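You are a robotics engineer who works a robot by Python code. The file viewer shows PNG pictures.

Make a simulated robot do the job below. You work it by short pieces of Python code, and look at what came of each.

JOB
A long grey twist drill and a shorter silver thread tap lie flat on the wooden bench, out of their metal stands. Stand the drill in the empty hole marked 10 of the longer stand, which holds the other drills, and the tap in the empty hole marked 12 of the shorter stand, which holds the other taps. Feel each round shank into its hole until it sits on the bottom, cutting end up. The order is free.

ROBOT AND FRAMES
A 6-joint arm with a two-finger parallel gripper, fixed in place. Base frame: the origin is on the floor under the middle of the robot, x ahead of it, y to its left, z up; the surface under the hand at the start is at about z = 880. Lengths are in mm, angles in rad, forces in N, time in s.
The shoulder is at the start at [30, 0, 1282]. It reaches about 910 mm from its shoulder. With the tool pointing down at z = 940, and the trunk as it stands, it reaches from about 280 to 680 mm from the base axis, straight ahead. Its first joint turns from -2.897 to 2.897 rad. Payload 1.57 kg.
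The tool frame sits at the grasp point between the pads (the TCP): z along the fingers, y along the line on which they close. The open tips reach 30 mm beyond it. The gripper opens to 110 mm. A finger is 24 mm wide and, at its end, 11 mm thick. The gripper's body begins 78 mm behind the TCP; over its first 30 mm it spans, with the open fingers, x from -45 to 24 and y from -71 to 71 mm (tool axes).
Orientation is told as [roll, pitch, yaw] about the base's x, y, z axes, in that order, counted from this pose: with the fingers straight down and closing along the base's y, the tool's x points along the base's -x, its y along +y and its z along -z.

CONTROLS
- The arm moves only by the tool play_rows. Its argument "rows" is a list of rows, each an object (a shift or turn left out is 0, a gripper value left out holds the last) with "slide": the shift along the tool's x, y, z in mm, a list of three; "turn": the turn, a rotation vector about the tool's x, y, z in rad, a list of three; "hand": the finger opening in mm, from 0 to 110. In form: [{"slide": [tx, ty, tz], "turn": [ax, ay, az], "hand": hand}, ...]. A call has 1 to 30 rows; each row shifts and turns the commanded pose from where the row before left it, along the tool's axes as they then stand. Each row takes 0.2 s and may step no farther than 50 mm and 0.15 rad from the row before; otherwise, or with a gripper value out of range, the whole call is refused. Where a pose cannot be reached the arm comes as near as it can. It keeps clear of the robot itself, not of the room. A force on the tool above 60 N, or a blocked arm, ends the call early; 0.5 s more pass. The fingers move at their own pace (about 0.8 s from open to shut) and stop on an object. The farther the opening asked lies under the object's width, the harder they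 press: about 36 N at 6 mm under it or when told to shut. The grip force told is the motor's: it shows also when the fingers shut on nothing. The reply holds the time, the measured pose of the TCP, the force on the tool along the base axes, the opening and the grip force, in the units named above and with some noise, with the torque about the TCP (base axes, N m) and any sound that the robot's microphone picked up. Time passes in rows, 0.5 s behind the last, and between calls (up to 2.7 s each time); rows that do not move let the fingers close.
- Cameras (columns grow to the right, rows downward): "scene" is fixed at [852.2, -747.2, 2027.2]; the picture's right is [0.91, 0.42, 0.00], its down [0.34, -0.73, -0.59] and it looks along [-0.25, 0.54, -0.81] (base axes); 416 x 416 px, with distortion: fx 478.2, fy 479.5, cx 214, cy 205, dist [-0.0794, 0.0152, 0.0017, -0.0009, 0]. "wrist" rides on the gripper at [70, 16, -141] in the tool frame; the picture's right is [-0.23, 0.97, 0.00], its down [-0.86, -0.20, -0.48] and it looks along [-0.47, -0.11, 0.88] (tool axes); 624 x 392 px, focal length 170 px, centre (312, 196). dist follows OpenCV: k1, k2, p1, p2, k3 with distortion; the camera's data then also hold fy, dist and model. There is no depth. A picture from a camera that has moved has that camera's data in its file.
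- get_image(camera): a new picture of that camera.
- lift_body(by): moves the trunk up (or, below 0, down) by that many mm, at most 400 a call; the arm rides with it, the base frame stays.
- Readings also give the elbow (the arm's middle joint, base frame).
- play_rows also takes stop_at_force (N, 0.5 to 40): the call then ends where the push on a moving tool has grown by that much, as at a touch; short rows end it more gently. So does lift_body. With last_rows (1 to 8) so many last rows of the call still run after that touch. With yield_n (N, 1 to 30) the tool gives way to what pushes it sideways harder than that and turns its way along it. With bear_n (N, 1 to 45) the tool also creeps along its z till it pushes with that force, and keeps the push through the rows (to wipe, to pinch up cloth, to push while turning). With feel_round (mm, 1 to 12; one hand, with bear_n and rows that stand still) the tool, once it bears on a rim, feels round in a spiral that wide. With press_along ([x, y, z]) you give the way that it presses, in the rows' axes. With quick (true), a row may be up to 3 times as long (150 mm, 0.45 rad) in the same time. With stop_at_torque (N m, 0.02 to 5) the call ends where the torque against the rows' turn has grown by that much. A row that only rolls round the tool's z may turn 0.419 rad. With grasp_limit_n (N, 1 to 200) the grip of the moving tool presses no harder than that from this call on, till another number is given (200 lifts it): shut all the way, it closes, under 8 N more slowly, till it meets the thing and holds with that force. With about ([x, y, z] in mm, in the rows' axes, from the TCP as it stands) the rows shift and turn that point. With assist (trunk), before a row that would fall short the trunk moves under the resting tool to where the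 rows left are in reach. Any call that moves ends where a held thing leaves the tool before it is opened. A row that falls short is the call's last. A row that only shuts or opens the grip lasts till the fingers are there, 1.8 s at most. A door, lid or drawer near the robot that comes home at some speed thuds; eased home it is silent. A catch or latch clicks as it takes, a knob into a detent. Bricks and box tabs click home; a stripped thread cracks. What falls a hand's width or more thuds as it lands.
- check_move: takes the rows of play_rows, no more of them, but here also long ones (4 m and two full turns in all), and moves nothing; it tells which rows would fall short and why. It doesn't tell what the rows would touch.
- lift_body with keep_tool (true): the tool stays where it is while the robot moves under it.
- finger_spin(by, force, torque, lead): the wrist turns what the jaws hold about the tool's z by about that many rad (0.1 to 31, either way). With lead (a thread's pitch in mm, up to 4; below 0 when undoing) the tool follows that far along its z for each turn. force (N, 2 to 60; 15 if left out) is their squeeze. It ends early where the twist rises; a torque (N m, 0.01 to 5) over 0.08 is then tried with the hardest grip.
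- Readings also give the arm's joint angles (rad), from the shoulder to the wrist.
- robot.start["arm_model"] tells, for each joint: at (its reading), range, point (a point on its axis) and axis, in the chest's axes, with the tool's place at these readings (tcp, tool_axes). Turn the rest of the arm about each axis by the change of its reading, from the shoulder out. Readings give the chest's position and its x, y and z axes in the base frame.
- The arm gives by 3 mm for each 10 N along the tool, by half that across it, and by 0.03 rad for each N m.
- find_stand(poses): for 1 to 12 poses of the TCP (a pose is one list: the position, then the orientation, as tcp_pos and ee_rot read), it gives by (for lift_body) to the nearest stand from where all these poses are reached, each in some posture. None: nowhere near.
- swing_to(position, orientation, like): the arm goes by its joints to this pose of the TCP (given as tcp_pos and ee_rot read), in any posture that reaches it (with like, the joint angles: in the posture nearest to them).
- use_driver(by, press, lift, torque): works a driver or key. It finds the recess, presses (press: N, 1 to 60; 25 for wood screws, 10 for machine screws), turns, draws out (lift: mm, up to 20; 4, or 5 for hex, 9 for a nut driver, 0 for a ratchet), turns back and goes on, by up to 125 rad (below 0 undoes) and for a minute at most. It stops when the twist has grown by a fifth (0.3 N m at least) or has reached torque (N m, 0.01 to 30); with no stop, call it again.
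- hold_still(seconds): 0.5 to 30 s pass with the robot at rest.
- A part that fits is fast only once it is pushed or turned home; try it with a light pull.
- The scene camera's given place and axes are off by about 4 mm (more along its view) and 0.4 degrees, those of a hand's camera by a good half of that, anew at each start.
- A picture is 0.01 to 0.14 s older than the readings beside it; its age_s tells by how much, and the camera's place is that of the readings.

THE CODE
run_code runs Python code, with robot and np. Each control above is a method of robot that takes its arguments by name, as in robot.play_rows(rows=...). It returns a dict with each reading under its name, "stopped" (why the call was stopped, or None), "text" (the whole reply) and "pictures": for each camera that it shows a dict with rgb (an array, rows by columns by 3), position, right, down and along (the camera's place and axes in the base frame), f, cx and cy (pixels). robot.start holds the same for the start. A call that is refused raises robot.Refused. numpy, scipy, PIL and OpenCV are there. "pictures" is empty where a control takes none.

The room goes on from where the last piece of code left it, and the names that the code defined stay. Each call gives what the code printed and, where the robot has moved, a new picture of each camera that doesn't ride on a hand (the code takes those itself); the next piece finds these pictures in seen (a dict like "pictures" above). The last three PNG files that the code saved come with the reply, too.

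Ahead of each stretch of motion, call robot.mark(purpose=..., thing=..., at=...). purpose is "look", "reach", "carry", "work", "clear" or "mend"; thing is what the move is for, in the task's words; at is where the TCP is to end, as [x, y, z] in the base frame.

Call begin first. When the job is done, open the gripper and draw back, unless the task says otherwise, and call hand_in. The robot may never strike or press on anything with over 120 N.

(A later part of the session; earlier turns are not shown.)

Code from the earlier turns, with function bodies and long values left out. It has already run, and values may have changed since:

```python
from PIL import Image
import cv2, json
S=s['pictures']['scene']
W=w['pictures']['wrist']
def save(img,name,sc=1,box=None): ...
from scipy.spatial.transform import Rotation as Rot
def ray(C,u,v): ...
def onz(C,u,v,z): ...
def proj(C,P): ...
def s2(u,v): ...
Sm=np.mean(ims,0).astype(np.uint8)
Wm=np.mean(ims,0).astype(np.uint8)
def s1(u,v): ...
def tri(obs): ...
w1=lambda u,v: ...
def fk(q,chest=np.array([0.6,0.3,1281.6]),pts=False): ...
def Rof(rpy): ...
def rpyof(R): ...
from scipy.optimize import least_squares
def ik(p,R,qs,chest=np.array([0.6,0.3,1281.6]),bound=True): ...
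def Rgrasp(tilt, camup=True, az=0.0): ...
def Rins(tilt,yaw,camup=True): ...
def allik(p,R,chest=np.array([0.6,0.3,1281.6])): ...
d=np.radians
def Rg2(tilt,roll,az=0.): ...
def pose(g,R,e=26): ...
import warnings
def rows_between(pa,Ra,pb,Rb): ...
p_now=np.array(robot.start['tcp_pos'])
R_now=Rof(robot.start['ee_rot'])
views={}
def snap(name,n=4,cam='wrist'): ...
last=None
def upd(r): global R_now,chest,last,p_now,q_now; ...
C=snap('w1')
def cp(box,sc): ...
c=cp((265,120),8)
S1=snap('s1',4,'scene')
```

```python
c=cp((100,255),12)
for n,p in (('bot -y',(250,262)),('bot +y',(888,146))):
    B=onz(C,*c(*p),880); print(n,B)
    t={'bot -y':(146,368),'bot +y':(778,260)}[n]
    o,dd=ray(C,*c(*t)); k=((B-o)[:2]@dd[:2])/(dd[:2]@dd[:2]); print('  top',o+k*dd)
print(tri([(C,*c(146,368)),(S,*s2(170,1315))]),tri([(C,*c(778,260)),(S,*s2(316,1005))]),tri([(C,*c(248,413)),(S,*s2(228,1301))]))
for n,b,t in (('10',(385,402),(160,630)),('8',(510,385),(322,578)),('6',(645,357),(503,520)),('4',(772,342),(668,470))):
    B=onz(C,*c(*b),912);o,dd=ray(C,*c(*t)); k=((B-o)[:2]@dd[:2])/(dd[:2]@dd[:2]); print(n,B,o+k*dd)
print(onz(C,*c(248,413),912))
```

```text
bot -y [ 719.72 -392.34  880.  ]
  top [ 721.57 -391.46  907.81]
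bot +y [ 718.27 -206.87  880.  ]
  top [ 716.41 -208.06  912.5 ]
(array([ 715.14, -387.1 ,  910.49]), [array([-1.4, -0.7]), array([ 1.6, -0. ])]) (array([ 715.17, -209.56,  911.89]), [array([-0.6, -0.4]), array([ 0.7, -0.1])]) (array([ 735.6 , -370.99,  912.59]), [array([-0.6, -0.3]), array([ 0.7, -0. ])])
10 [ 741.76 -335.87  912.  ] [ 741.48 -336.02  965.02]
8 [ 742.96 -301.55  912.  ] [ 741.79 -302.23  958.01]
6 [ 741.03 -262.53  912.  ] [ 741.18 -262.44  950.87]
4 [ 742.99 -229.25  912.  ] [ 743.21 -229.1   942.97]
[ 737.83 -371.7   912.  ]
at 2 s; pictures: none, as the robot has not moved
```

```python
def mkrows(poses,hands=None,p0=None,R0_=None):
    p=p_now if p0 is None else p0; R=R_now if R0_ is None else R0_; rows=[]
    for i,(pp,RR) in enumerate(poses):
        r=rows_between(p,R,np.array(pp),RR)
        if hands is not None and hands[i] is not None: r['hand']=float(hands[i])
        rows.append(r); p,R=np.array(pp),RR
    return rows
def ease(n,k=0.3):
    t=(np.arange(n)+.5)/n; v=np.minimum(1,np.minimum(t,1-t)/k); v=np.sin(v*np.pi/2); s=np.cumsum(v); return s/s[-1]
def slerp(Ra,Rb,s): return Ra@Rot.from_rotvec(s*Rot.from_matrix(Ra.T@Rb).as_rotvec()).as_matrix()
def line(pb,Rb,n,pa=None,Ra=None):
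    pa=p_now if pa is None else pa; Ra=R_now if Ra is None else Ra
    return [(pa+(np.array(pb)-pa)*s,slerp(Ra,Rb,s)) for s in ease(n)]
def stats(rows): print(len(rows),'rows; max step',max(np.linalg.norm(r['slide']) for r in rows).round(1),'max turn',max(np.linalg.norm(r['turn']) for r in rows).round(3))
TAU=d(8)
Rt=Rg2(TAU,0,d(0.5))
g=np.array([499.0,199.5+54,886]); pt=g-26.3*Rt[:,2]
pre=pt+np.array([0,0,42])
p_now=np.array([470.0,270.8,1078.2])
rows=mkrows(line(pre,Rt,15),list(np.linspace(104,34,12))+[34]*3); stats(rows)
print(robot.check_move(rows=rows)['text'])
robot.mark(purpose='reach',thing='thread tap',at=list(map(float,pt)))
upd(robot.play_rows(rows=rows)); print(pre,rpyof(Rt))
C=snap('w2'); save(C['rgb'],'w.png',2); save(C['rgb'],'b.png',7,(240,100,400,240))
```

```text
15 rows; max step 10.9 max turn 0.133
every row is in reach
clock: 5.4
tcp_pos: [498.0, 256.2, 954.4]
ee_rot: [-0.004, -0.138, -1.567]
force: [0.4, -0.3, 0.3]
torque: [0.05, -0.03, -0.05]
finger_gap: 33.9
grasp_force: 0.0
joint angles: [-0.555, 0.846, 0.0, 1.395, -0.456, 1.152, 1.892]
elbow: [270.1, 149.4, 1362.5]
joints allow a turn about the tool's z of: [1.047, -4.887]
trunk travel left (down, up): [-155.0, 435.0]
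chest position: [0.1, -0.7, 1162.0]
chest axes: [[1.0, 0.0, 0.0], [0.0, 1.0, 0.0001], [0.0, -0.0001, 1.0]]
[498.97 257.16 954.04] [ 0.   -0.14 -1.56]
at 5 s; pictures: scene, w.png, b.png
```

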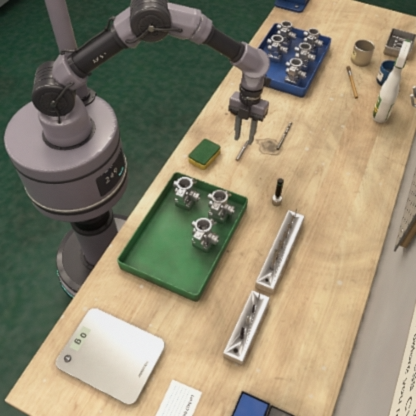

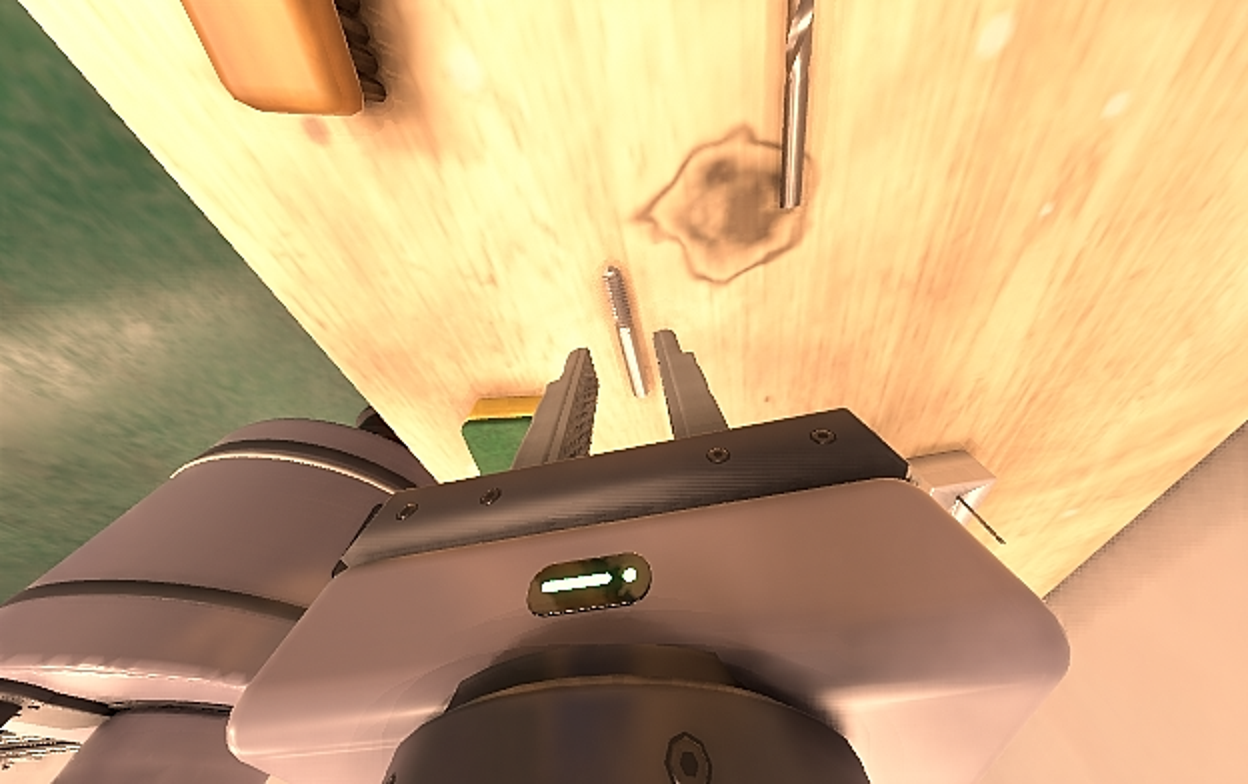

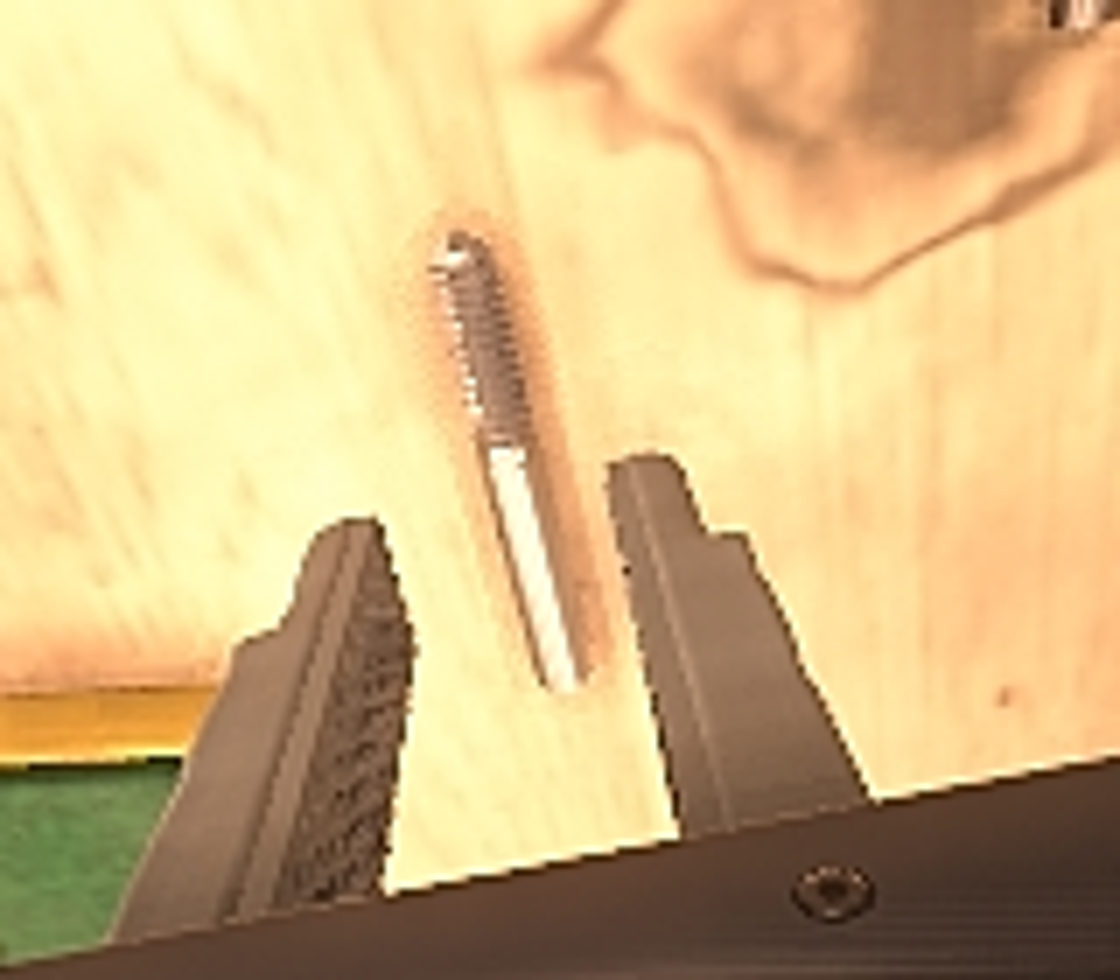

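```python
c=cp((240,100),7); c1=cp((265,120),8); C1=views['w1']
for n,p in (('a',(563,678)),('mid',(505,448)),('b',(464,240)),('L',(481,455)),('R',(533,440)),('L2',(540,675)),('R2',(588,665)),('tL',(440,290)),('tR',(503,280))):
    print(n,onz(C,*c(*p),886))
print(tri([(C,*c(563,678)),(C1,*c1(137,392))]),tri([(C,*c(505,448)),(C1,*c1(345,345))]))
print('drill',onz(C,*w1(790,206),885),onz(C,*w1(801,0),885),tri([(C,*w1(790,206)),(C1,*c1(584,642))]))
print('stain spot',tri([(C,*c(1003,697)),(C1,*c1(128,699))]))
for sy in (-1,1):
    for sx in (-1,1): print(sy,sx,(proj(C,p_now+R_now@np.array([12*sx,17*sy,30]))+.5-(240,100))*7)
print(R_now.T@(C['position']-p_now), R_now.T@C['right']*1000,R_now.T@C['down']*1000,R_now.T@C['along']*1000)
save(C['rgb'],'b.png',8,(360,0,440,120)); save(C['rgb'],'a.png',12,(440,210,520,290))
```

```text
a [497.71 199.35 886.  ]
mid [497.66 252.67 886.  ]
b [499.43 290.01 886.  ]
L [493.13 252.35 886.  ]
R [502.91 253.01 886.  ]
L2 [493.25 201.26 886.  ]
R2 [503.35 201.36 886.  ]
tL [493.58 283.06 886.  ]
tR [504.13 282.25 886.  ]
(array([498.5 , 200.67, 888.7 ]), [array([0.5, 0.3]), array([ 0.1, -0.4])]) (array([498.25, 255.23, 891.7 ]), [array([0.1, 0.1]), array([ 0. , -0.1])])
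drill [597.14 299.34 885.  ] [596.95 373.12 885.  ] (array([595.63, 300.11, 890.94]), [array([1. , 0.4]), array([ 0.1, -0.5])])
stain spot (array([590.23, 166.51, 880.96]), [array([0.6, 0.2]), array([ 0. , -0.4])])
-1 -1 [428.05 650.65]
-1 1 [386.93 513.81]
1 -1 [636.27 606.94]
1 1 [607.55 464.44]
[  71.12   15.48 -139.57] [-228.24  973.65   -0.77] [-853.78 -200.58 -480.53] [-468.05 -108.91  876.96]
at 5 s; pictures: b.png, a.png
```

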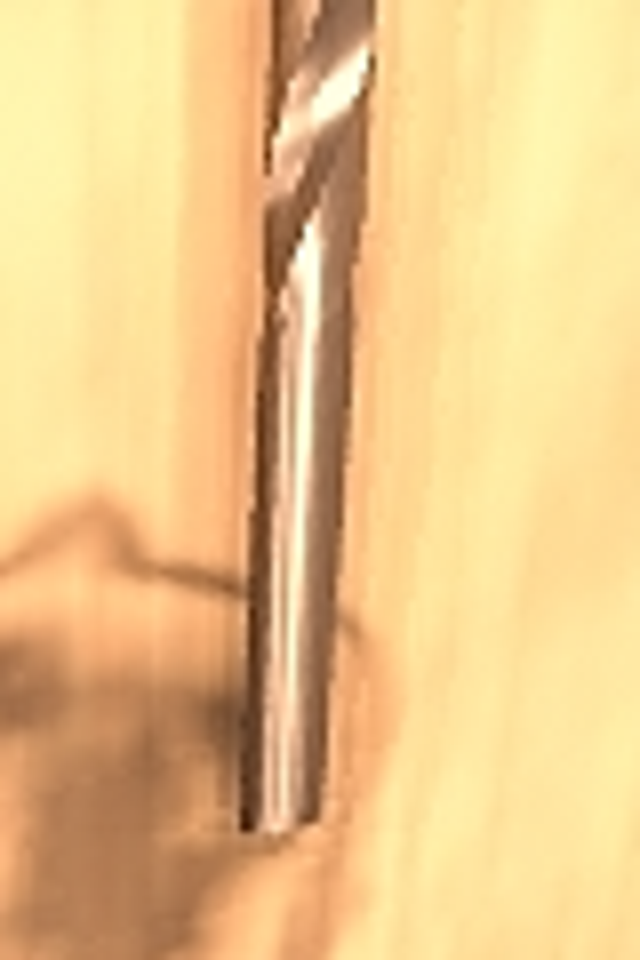

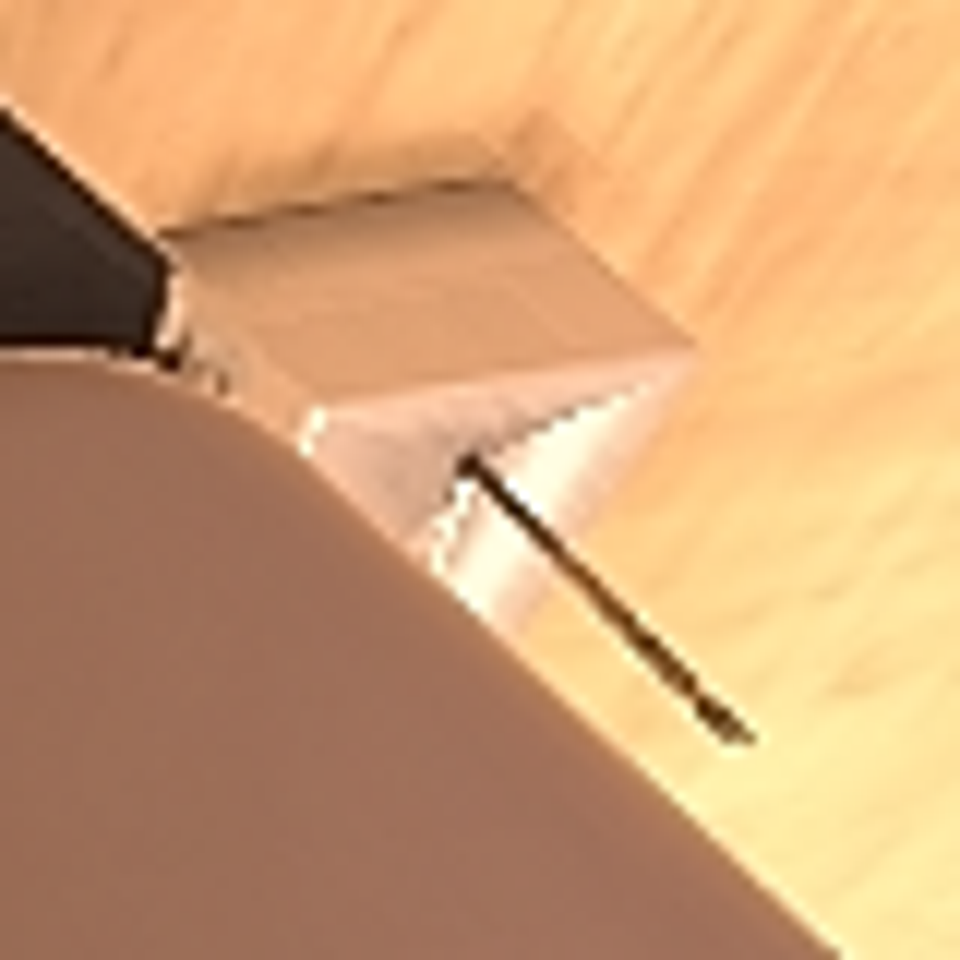

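```python
Rt=Rg2(TAU,0,d(0.0))
zs=list(np.linspace(0,-35,8)[1:])+list(-35-1.2*np.arange(1,11))
p0=p_now.copy(); tgt=np.array([498.2,257.0])
poses=[(np.r_[p0[:2]+(tgt-p0[:2])*min(1,(i+1)/5),p0[2]+z],slerp(R_now,Rt,min(1,(i+1)/5))) for i,z in enumerate(zs)]
rows=mkrows(poses,[26]*len(poses)); stats(rows)
upd(robot.play_rows(rows=rows,stop_at_force=3))
C=snap('w3'); save(C['rgb'],'b.png',7,(240,100,400,240))
```

```text
17 rows; max step 5.0 max turn 0.001
clock: 8.9
tcp_pos: [498.4, 257.5, 910.4]
ee_rot: [0.004, -0.138, -1.568]
force: [-0.5, -0.6, 0.3]
torque: [-0.01, 0.0, -0.01]
finger_gap: 25.9
grasp_force: 0.3
joint angles: [-0.559, 0.916, 0.0, 1.405, -0.433, 1.047, 1.944]
elbow: [278.2, 157.6, 1341.2]
joints allow a turn about the tool's z of: [1.047, -4.887]
trunk travel left (down, up): [-155.0, 435.0]
chest position: [0.1, -0.6, 1162.0]
chest axes: [[1.0, 0.0, 0.0], [0.0, 1.0, 0.0], [0.0, 0.0, 1.0]]
stopped in row 15: the force on the tool changed by as much as was asked; the commanded pose now lies on the row's line, as far along as the tool got
at 9 s; pictures: scene, b.png
```

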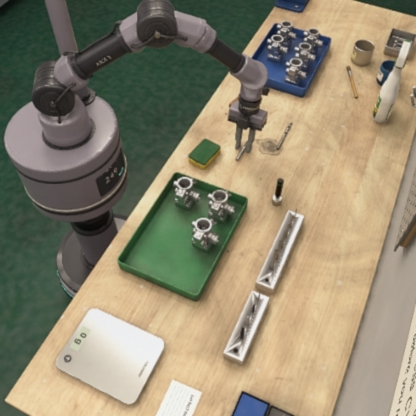

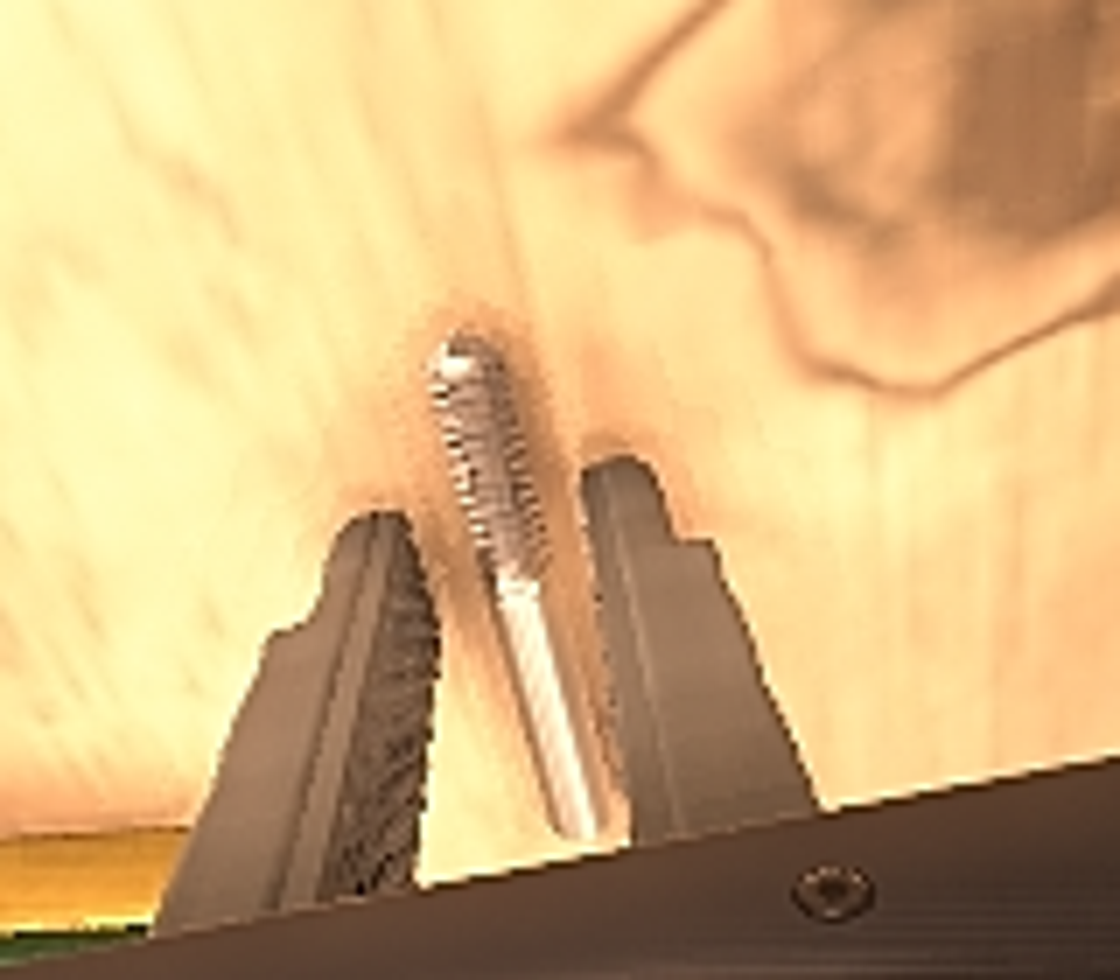

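```python
def rect(C,z,x0,x1,y0,y1,sc=10):
    X,Y=np.meshgrid(np.arange(x0,x1,1/sc),np.arange(y1,y0,-1/sc))
    Q=np.stack([X,Y,np.full_like(X,z)],-1)-C['position']
    zz=Q@C['along']; u=C['cx']+C['f']*(Q@C['right'])/zz; v=C['cy']+C['f']*(Q@C['down'])/zz
    return cv2.remap(C['rgb'],u.astype(np.float32),v.astype(np.float32),cv2.INTER_CUBIC)
ims=[rect(views[k],885.5,478,518,190,300,9) for k in ('w1','w2','w3')]
for im in ims:
    for x in range(480,518,2): cv2.line(im,((x-478)*9,0),((x-478)*9,25 if x%10==0 else 10),(0,0,255),1)
    for y in range(190,300,10): cv2.line(im,(0,(300-y)*9),(15,(300-y)*9),(0,0,255),1)
Image.fromarray(np.hstack(ims)).save('a.png')
```

```text
at 9 s; pictures: a.png
```

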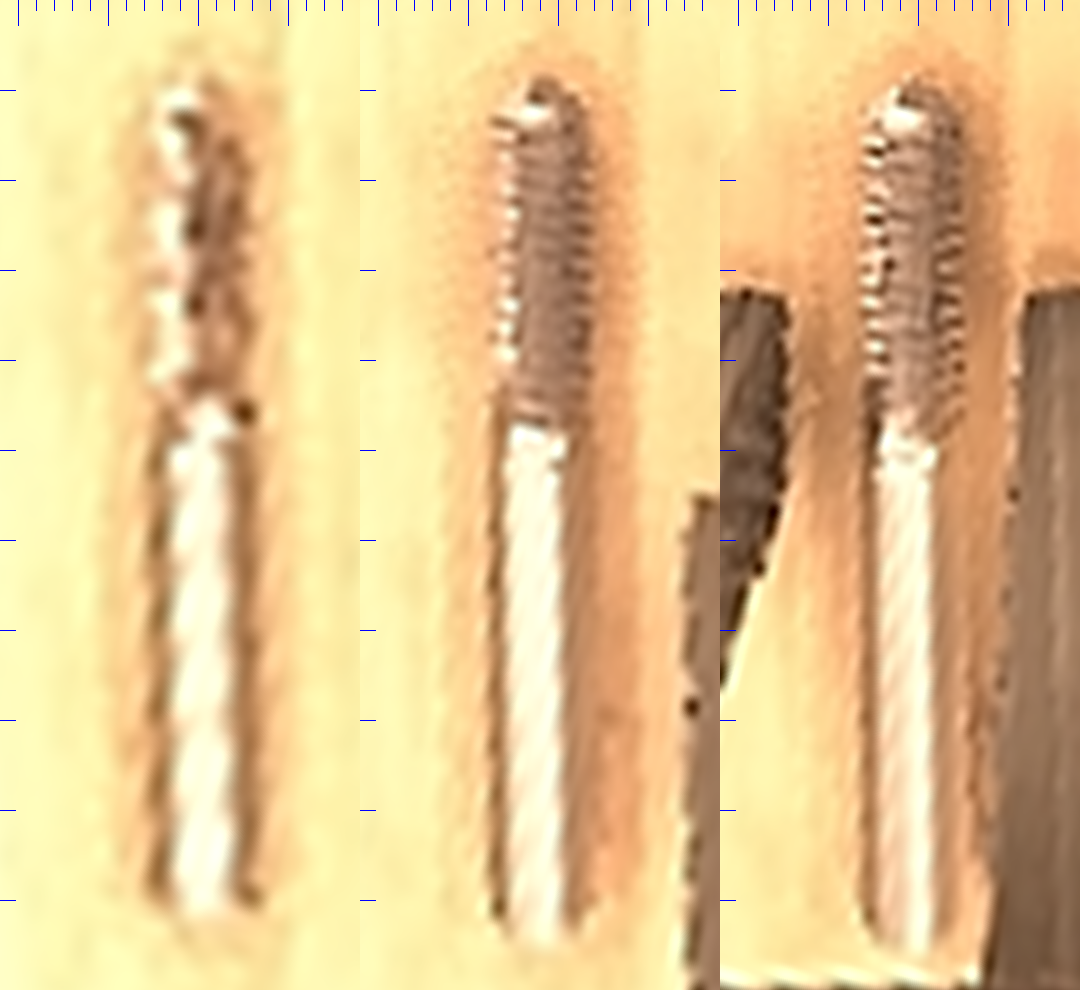

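```python
rows=[{'slide':list(map(float,R_now.T@np.array([0.3,0,0.3]))),'hand':18},{'hand':0}]
upd(robot.play_rows(rows=rows))
C=snap('w4'); save(C['rgb'],'b.png',7,(240,100,400,240))
```

```text
clock: 9.8
tcp_pos: [498.5, 257.5, 910.5]
ee_rot: [0.004, -0.138, -1.568]
force: [0.4, -0.1, 0.6]
torque: [-0.01, 0.01, -0.02]
finger_gap: 10.7
grasp_force: 35.8
joint angles: [-0.559, 0.916, 0.0, 1.405, -0.433, 1.045, 1.946]
elbow: [278.2, 157.6, 1341.2]
joints allow a turn about the tool's z of: [1.047, -4.887]
trunk travel left (down, up): [-155.0, 435.0]
chest position: [0.1, -0.6, 1162.0]
chest axes: [[1.0, 0.0, 0.0], [0.0, 1.0, 0.0], [0.0, 0.0, 1.0]]
at 10 s; pictures: scene, b.png
```

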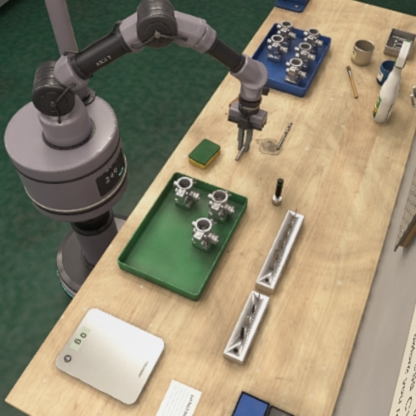

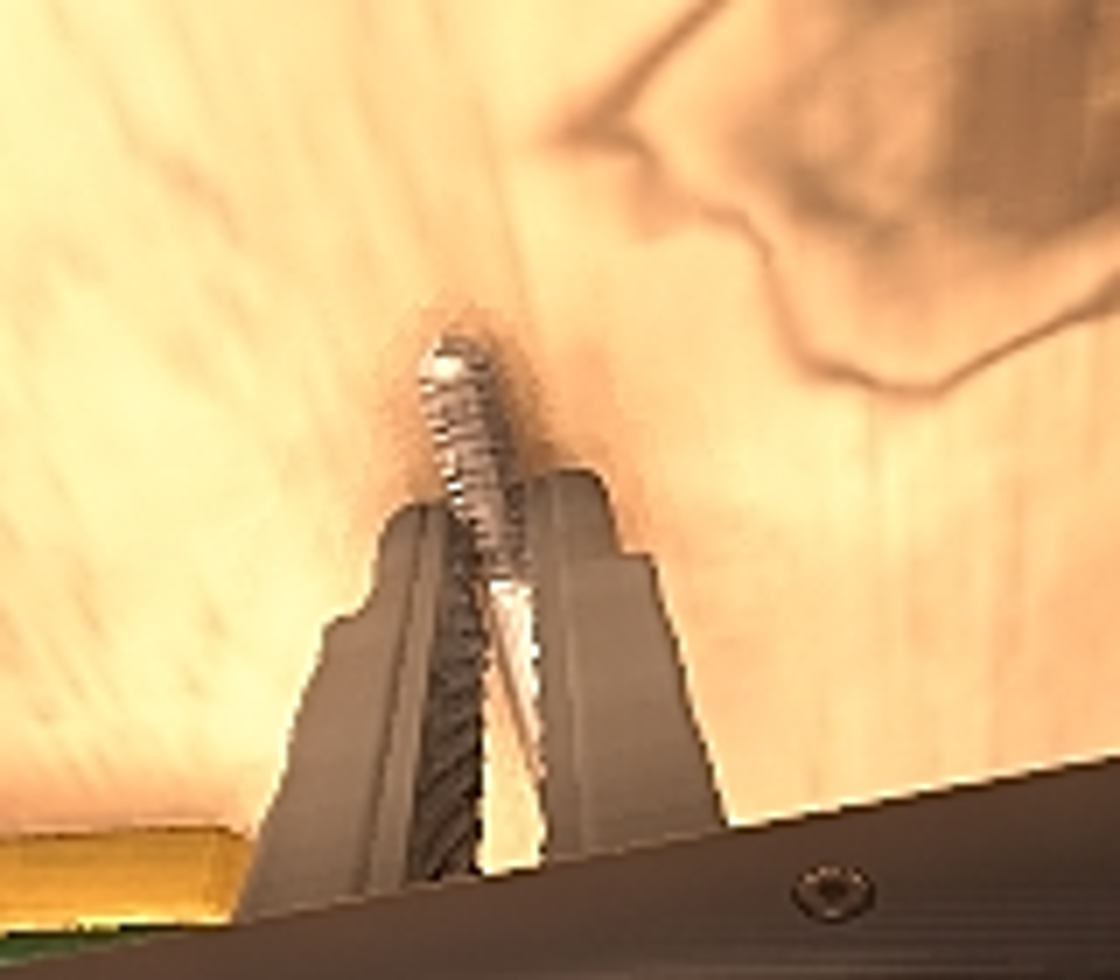

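```python
# tap in the tool frame
E_t=R_now.T@(np.array([498.5,200,885.3])-p_now); E_t[1]=0
A_t=R_now.T@np.array([0,1,0.]); A_t[1]=0; A_t/=np.linalg.norm(A_t); print(E_t,A_t,np.degrees(np.arctan2(-A_t[2],A_t[0])))
TAUt=np.arctan2(-A_t[2],A_t[0])
Ri=Rins(TAUt,d(0)); print(Ri@A_t)
H=np.array([737.,-371,911])
look=H+np.array([-65,40,20])-Ri@E_t; print(look)
from scipy.special import comb
def bez(P,s):
    n=len(P)-1; return sum(comb(n,i)*s**i*(1-s)**(n-i)*np.array(P[i],float) for i in range(n+1))
def curve(P,Ra,Rb,n,s0=0.08,s1=0.92,k=0.3):
    ss=np.linspace(0,1,400); pts=np.array([bez(P,s) for s in ss]); L=np.r_[0,np.cumsum(np.linalg.norm(np.diff(pts,axis=0),axis=1))]
    out=[]
    for u in ease(n,k):
        p=np.array([np.interp(u*L[-1],L,pts[:,j]) for j in range(3)])
        w=np.clip((u-s0)/(s1-s0),0,1); w=0.6*w+0.4*w*w*(3-2*w)
        out.append((p,slerp(Ra,Rb,w)))
    return out
OB=[((350,592),(-288,68),920),((385,570),(-150,25),980),((645,690),(75,120),975),((712,760),(-392,68),913),((728,745),(-145,55),1015),((728,745),(-345,-220),968),((355,575),(-585,-418),903),((290,1000),(-700,900),880),((350,592),(575,950),990),((360,430),(135,225),915),((380,445),(385,500),925)]
def handpts(E=None):
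    P=[(x,y,z) for x in (-45,24) for y in (-71,-35,0,35,71) for z in (-78,-108,-135)]+[(x,y,z) for x in(-12,12) for y in (-25,25) for z in (30,-20,-70)]+[(85,16,-141)]
    P+=[(46*np.cos(a),46*np.sin(a),z) for a in np.arange(0,6.28,.5) for z in (-150,-200,-243,-280)]
    if E is not None: P.append(tuple(E))
    return np.array(P,float)
def clear(p,R,E=None,skip=()):
    Wp=p+handpts(E)@R.T; best=(1e9,None)
    for i,((x0,x1),(y0,y1),z) in enumerate(OB):
        if i in skip: continue
        dx=np.maximum(0,np.maximum(x0-Wp[:,0],Wp[:,0]-x1));dy=np.maximum(0,np.maximum(y0-Wp[:,1],Wp[:,1]-y1));dz=np.maximum(0,Wp[:,2]-z)
        m=np.sqrt(dx**2+dy**2+dz**2).min()
        if m<best[0]: best=(round(m),i)
    return best
def sim(poses,E=None,q=None):
    q=q_now.copy() if q is None else q
    for p,R in poses:
        qn,e=ik(p,R,q,chest); print(p.round(),qn,round(e,1),'dq',np.abs(qn-q).max().round(2),clear(p,R,E)); q=qn
    return q
poses=curve([p_now,p_now+(0,0,230),(610,-20,1130),(615,-250,1090),look],R_now,Ri,28,0.04,0.92)
rows=mkrows(poses); stats(rows); sim(poses,E_t); print(robot.check_move(rows=rows)['text'])
```

```text
[-53.49   0.    32.87] [ 0.99  0.   -0.14] 7.906120339034724
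[-0.  0.  1.]
[ 646.8 -331.   988.5]
28 rows; max step 33.6 max turn 0.13
[499. 257. 914.] [-0.56  0.91  0.    1.41 -0.43  1.05  1.94] 0.0 dq 0.01 (2, 7)
[499. 257. 923.] [-0.56  0.9   0.    1.41 -0.44  1.07  1.93] 0.0 dq 0.02 (11, 7)
[499. 256. 938.] [-0.55  0.87  0.    1.41 -0.45  1.1   1.92] 0.0 dq 0.03 (27, 7)
[500. 252. 958.] [-0.54  0.81  0.    1.44 -0.43  1.09  1.93] 0.0 dq 0.05 (46, 7)
[503. 245. 982.] [-0.52  0.74  0.    1.49 -0.41  1.06  1.94] 0.0 dq 0.07 (62, 9)
[ 508.  232. 1007.] [-0.49  0.67  0.    1.55 -0.38  1.02  1.96] 0.0 dq 0.08 (82, 9)
[ 515.  213. 1032.] [-0.44  0.58  0.    1.61 -0.34  0.95  1.97] 0.0 dq 0.08 (104, 9)
[ 523.  189. 1052.] [-0.38  0.51  0.    1.68 -0.27  0.87  1.97] 0.0 dq 0.09 (119, 1)
[ 532.  161. 1069.] [-0.31  0.44  0.    1.76 -0.18  0.76  1.96] 0.0 dq 0.1 (101, 1)
[ 541.  131. 1081.] [-0.22  0.38  0.    1.83 -0.05  0.65  1.91] 0.0 dq 0.13 (84, 1)
[ 550.  100. 1090.] [-0.13  0.34  0.    1.89  0.14  0.54  1.8 ] 0.0 dq 0.19 (71, 1)
[ 559.   68. 1096.] [-0.04  0.32  0.    1.95  0.42  0.44  1.58] 0.0 dq 0.28 (65, 1)
[ 567.   35. 1099.] [0.05 0.31 0.   2.   0.82 0.39 1.24] 0.0 dq 0.4 (65, 1)
[ 576.    3. 1100.] [0.14 0.32 0.   2.04 1.25 0.4  0.82] 0.0 dq 0.43 (64, 1)
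[ 583.  -30. 1099.] [0.23 0.35 0.   2.07 1.58 0.48 0.48] 0.0 dq 0.34 (63, 1)
[ 591.  -63. 1097.] [0.31 0.39 0.   2.08 1.78 0.59 0.26] 0.0 dq 0.23 (63, 1)
[ 598.  -95. 1093.] [0.38 0.45 0.   2.08 1.89 0.72 0.11] 0.0 dq 0.14 (63, 1)
[ 604. -128. 1087.] [0.45 0.52 0.   2.07 1.95 0.85 0.02] 0.0 dq 0.13 (64, 1)
[ 610. -160. 1080.] [ 0.5   0.59  0.    2.04  1.98  0.97 -0.04] 0.0 dq 0.12 (69, 1)
[ 616. -192. 1071.] [ 0.55  0.67  0.    2.    2.    1.08 -0.07] 0.0 dq 0.11 (62, 1)
[ 622. -223. 1060.] [ 0.6   0.75  0.    1.94  2.01  1.17 -0.09] 0.0 dq 0.09 (51, 1)
[ 627. -251. 1048.] [ 0.63  0.83  0.    1.88  2.02  1.24 -0.09] 0.0 dq 0.08 (51, 1)
[ 632. -276. 1034.] [ 0.66  0.91  0.    1.81  2.02  1.29 -0.08] 0.0 dq 0.08 (61, 1)
[ 637. -297. 1021.] [ 0.68  0.97  0.    1.73  2.01  1.3  -0.06] 0.0 dq 0.07 (66, 5)
[ 641. -312. 1008.] [ 0.7   1.02  0.    1.66  1.98  1.29 -0.04] 0.0 dq 0.07 (54, 0)
[ 644. -323.  998.] [ 0.71  1.06  0.    1.61  1.96  1.29 -0.02] 0.0 dq 0.05 (44, 0)
[ 646. -329.  991.] [ 0.72  1.09  0.    1.58  1.96  1.28 -0.01] 0.0 dq 0.03 (37, 0)
[ 647. -331.  988.] [ 0.72  1.1   0.    1.57  1.95  1.28 -0.01] 0.0 dq 0.01 (35, 0)
every row is in reach
at 10 s; pictures: scene
```

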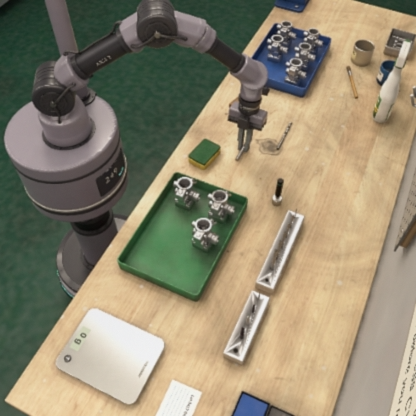

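```python
def jcurve(P,qa,Ra,Rb,qb_seed,n,s0=0.04,s1=0.95,dip=0.35,k=0.3):
    qa,_=ik(np.array(P[0],float),Ra,qa,chest); qb,e=ik(np.array(P[-1],float),Rb,qb_seed,chest); assert e<.5
    base=curve(P,Ra,Rb,n,k=k); q=qa.copy(); out=[]
    for u,(p,_) in zip(ease(n,k),base):
        w=np.clip((u-s0)/(s1-s0),0,1); w=0.7*w+0.3*w*w*(3-2*w)
        wr=qa[4:]+(qb[4:]-qa[4:])*w; wr[1]-=dip*np.sin(np.pi*w)
        def f(x): return fk(np.r_[x[0],x[1],0,x[2],wr],chest)[0]-p
        x=least_squares(f,q[[0,1,3]]).x; q=np.r_[x[0],x[1],0,x[2],wr]
        out.append((p,fk(q,chest)[1]))
    out[-1]=(np.array(P[-1],float),Rb)
    return out
poses=jcurve([p_now,p_now+(0,0,230),(610,-20,1140),(615,-250,1100),look],q_now,R_now,Ri,[0.72,1.1,0,1.57,1.95,1.28,0],28,dip=0.45)
rows=mkrows(poses); stats(rows); sim(poses,E_t); print(robot.check_move(rows=rows)['text'])
```

```text
28 rows; max step 33.9 max turn 0.132
[499. 257. 914.] [-0.56  0.91  0.    1.41 -0.43  1.04  1.95] 0.0 dq 0.01 (2, 7)
[499. 257. 923.] [-0.56  0.89  0.    1.42 -0.43  1.04  1.95] 0.0 dq 0.02 (11, 7)
[499. 256. 938.] [-0.55  0.85  0.    1.45 -0.43  1.04  1.95] 0.0 dq 0.04 (26, 7)
[501. 252. 959.] [-0.53  0.79  0.    1.49 -0.39  1.02  1.91] 0.0 dq 0.06 (47, 7)
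[503. 245. 983.] [-0.5   0.72  0.    1.54 -0.32  0.99  1.85] 0.0 dq 0.07 (62, 9)
[ 508.  232. 1008.] [-0.45  0.64  0.    1.59 -0.23  0.94  1.78] 0.0 dq 0.09 (82, 9)
[ 515.  213. 1033.] [-0.38  0.56  0.    1.65 -0.13  0.9   1.7 ] 0.0 dq 0.1 (105, 9)
[ 523.  189. 1054.] [-0.3   0.5   0.    1.7  -0.01  0.85  1.6 ] 0.0 dq 0.11 (118, 0)
[ 532.  161. 1072.] [-0.22  0.44  0.    1.75  0.11  0.8   1.5 ] 0.0 dq 0.12 (104, 1)
[ 541.  131. 1085.] [-0.13  0.41  0.    1.79  0.24  0.76  1.4 ] 0.0 dq 0.13 (87, 1)
[ 550.  100. 1094.] [-0.05  0.38  0.    1.82  0.37  0.73  1.29] 0.0 dq 0.13 (74, 1)
[ 559.   68. 1101.] [0.04 0.37 0.   1.85 0.5  0.71 1.18] 0.0 dq 0.13 (68, 1)
[ 567.   35. 1104.] [0.12 0.37 0.   1.86 0.64 0.71 1.07] 0.0 dq 0.14 (70, 1)
[ 576.    2. 1106.] [0.21 0.38 0.   1.87 0.78 0.71 0.96] 0.0 dq 0.14 (70, 1)
[ 584.  -31. 1106.] [0.29 0.41 0.   1.87 0.91 0.74 0.85] 0.0 dq 0.14 (69, 1)
[ 591.  -64. 1104.] [0.37 0.44 0.   1.87 1.05 0.77 0.73] 0.0 dq 0.14 (67, 1)
[ 598.  -97. 1100.] [0.44 0.49 0.   1.87 1.18 0.82 0.63] 0.0 dq 0.13 (65, 1)
[ 605. -130. 1094.] [0.51 0.54 0.   1.86 1.31 0.88 0.52] 0.0 dq 0.13 (64, 1)
[ 611. -162. 1086.] [0.57 0.6  0.   1.85 1.44 0.95 0.42] 0.0 dq 0.13 (67, 1)
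[ 617. -194. 1077.] [0.61 0.67 0.   1.83 1.56 1.02 0.32] 0.0 dq 0.12 (81, 1)
[ 622. -225. 1065.] [0.65 0.75 0.   1.81 1.67 1.09 0.22] 0.0 dq 0.11 (72, 1)
[ 628. -253. 1052.] [0.68 0.82 0.   1.78 1.77 1.16 0.14] 0.0 dq 0.1 (69, 1)
[ 633. -278. 1037.] [0.69 0.89 0.   1.75 1.86 1.21 0.07] 0.0 dq 0.08 (73, 1)
[ 637. -298. 1023.] [0.7  0.96 0.   1.7  1.93 1.26 0.02] 0.0 dq 0.07 (67, 5)
[ 641. -313. 1009.] [ 0.71  1.02  0.    1.65  1.95  1.28 -0.01] 0.0 dq 0.06 (56, 0)
[ 644. -323.  998.] [ 0.72  1.06  0.    1.61  1.95  1.28 -0.01] 0.0 dq 0.05 (45, 0)
[ 646. -329.  991.] [ 0.72  1.09  0.    1.58  1.95  1.28 -0.01] 0.0 dq 0.03 (37, 0)
[ 647. -331.  988.] [ 0.72  1.1   0.    1.57  1.95  1.28 -0.01] 0.0 dq 0.01 (35, 0)
every row is in reach
at 10 s; pictures: scene
```

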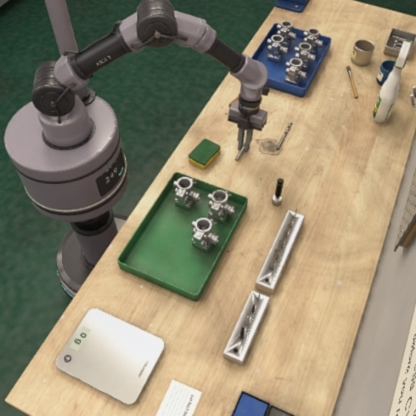

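```python
robot.mark(purpose='carry',thing='thread tap',at=list(map(float,H-(0,0,26)-Ri@E_t)))
upd(robot.play_rows(rows=rows)); print(look,rpyof(Ri))
C=snap('w5'); save(C['rgb'],'w.png',2); save(C['rgb'],'b.png',7,(240,100,400,240))
S2=snap('s2',4,'scene'); save(S2['rgb'],'c.png',5,(100,200,320,400))
```

```text
clock: 12.0
tcp_pos: [517.7, 204.8, 1042.7]
ee_rot: [0.132, 0.163, -1.625]
force: [-0.2, -0.6, 0.6]
torque: [0.07, -0.03, 0.0]
finger_gap: 0.0
grasp_force: 27.6
joint angles: [-0.358, 0.539, 0.0, 1.663, -0.098, 0.881, 1.674]
elbow: [223.9, 70.7, 1438.3]
joints allow a turn about the tool's z of: [1.222, -4.538]
trunk travel left (down, up): [-155.0, 435.0]
chest position: [-0.0, -1.6, 1161.3]
chest axes: [[1.0, -0.0001, 0.0004], [0.0001, 1.0, 0.0013], [-0.0004, -0.0013, 1.0]]
heard: thud
stopped in row 9: the held thing left the tool; the commanded pose is now the measured one
[ 646.8 -331.   988.5] [0.   1.43 3.14]
at 12 s; pictures: scene, w.png, b.png, c.png
```

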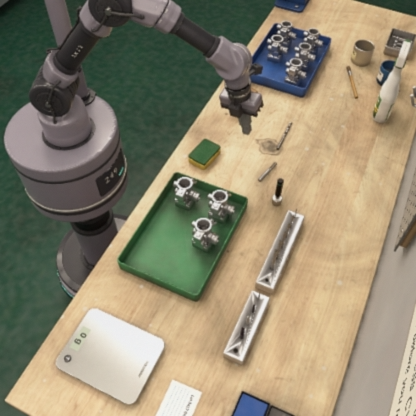

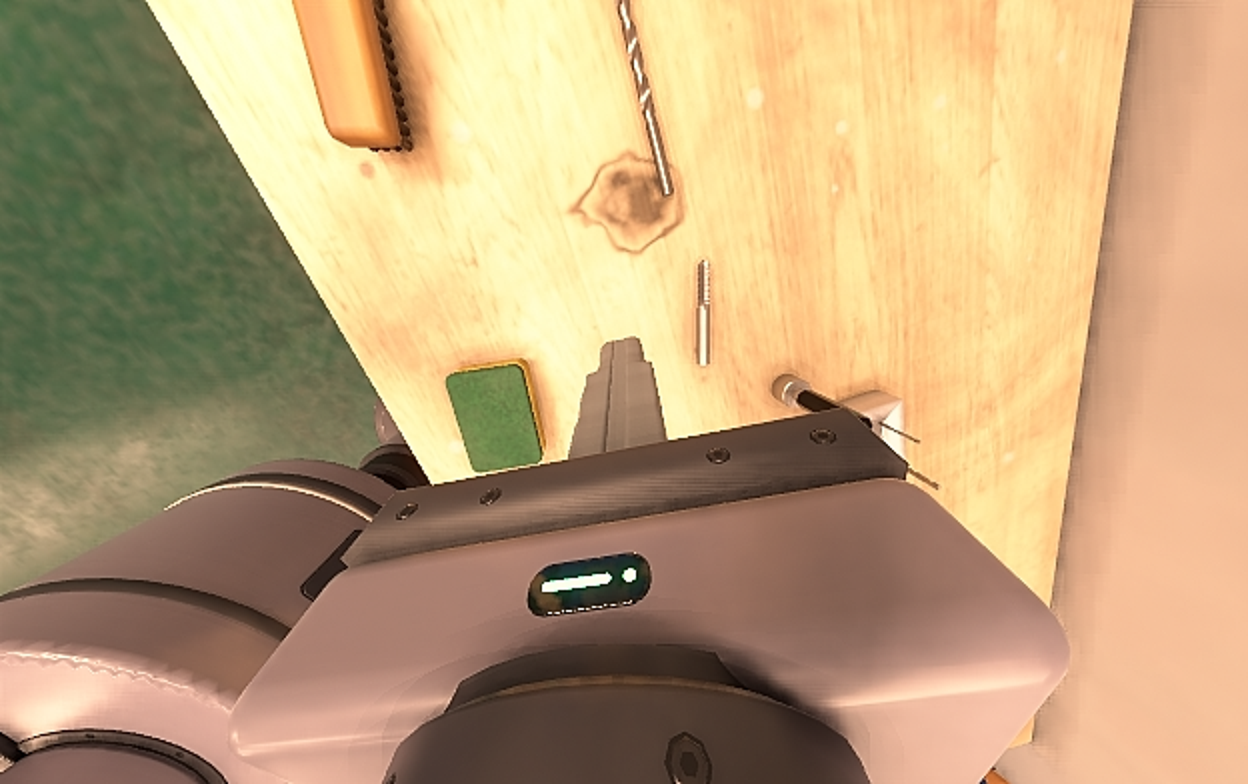

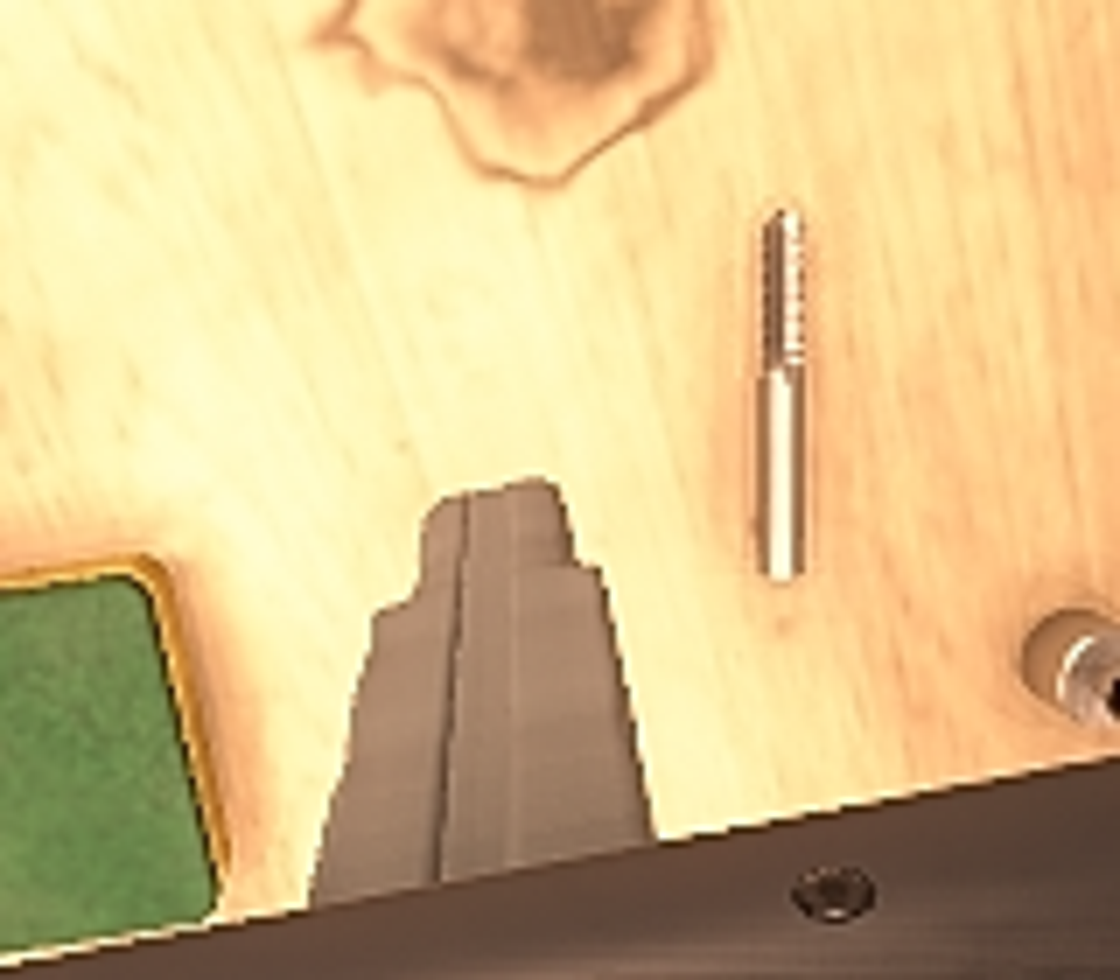

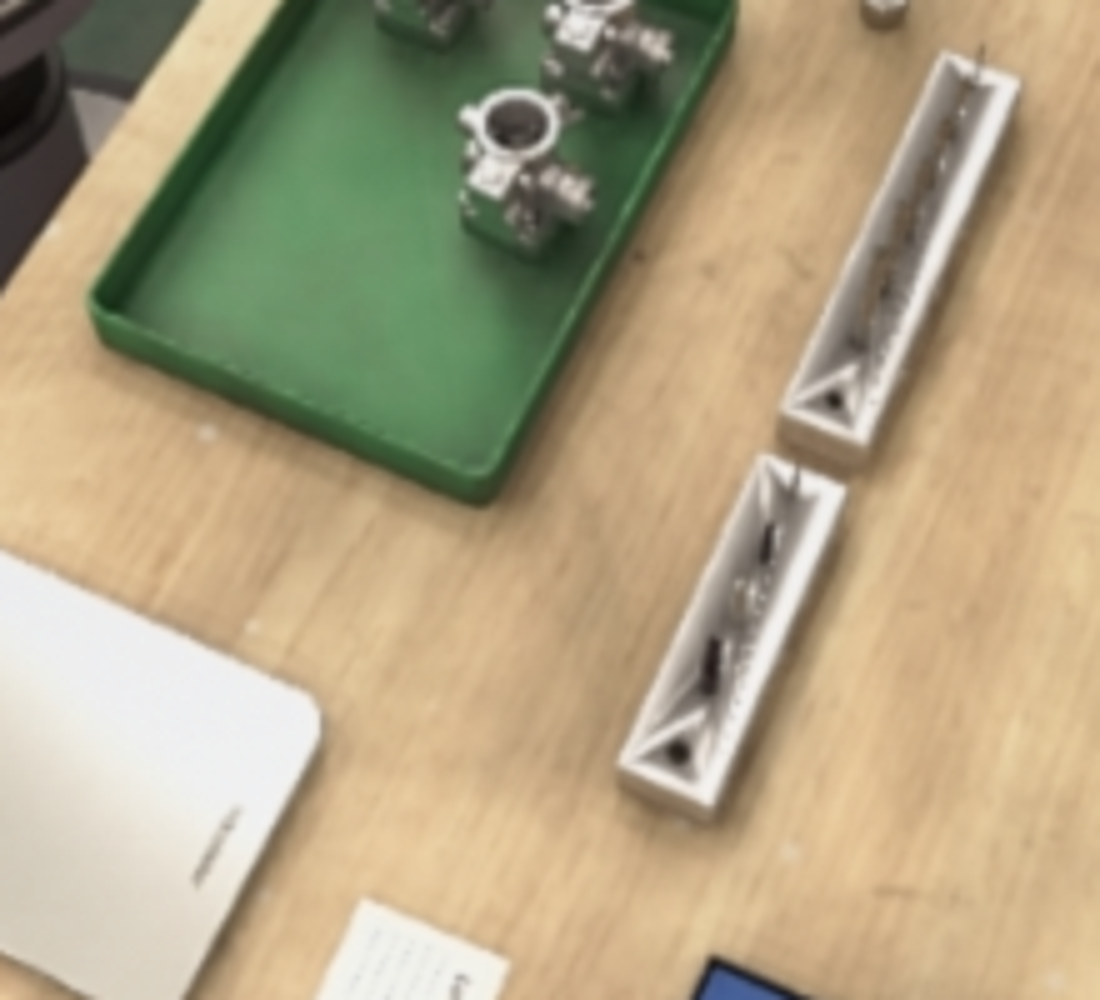

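```python
C=snap('w6'); S3=snap('s3',4,'scene')
ims=[rect(views[k],885.5,560,690,70,450,2.6) for k in ('w1','w5','w6')]
Image.fromarray(np.hstack(ims)).save('a.png')
Image.fromarray(np.hstack([views['s1']['rgb'][100:220,220:310],S3['rgb'][100:220,220:310]])).resize((1260,840),Image.BICUBIC).save('c.png')
im=rect(C,885.5,570,630,160,280,8)
for x in range(570,630,2): cv2.line(im,((x-570)*8,0),((x-570)*8,25 if x%10==0 else 10),(0,0,255),1)
for y in range(160,280,10): cv2.line(im,(0,(280-y)*8),(15,(280-y)*8),(0,0,255),1)
Image.fromarray(im).save('b.png')
# bench height from the stain seen from several places
from skimage import __version__ as _v
```

```text
Traceback (most recent call last):
  File "code19", line 11, in <module>
    from skimage import __version__ as _v
ModuleNotFoundError: No module named 'skimage'
at 12 s; pictures: a.png, c.png, b.png
```

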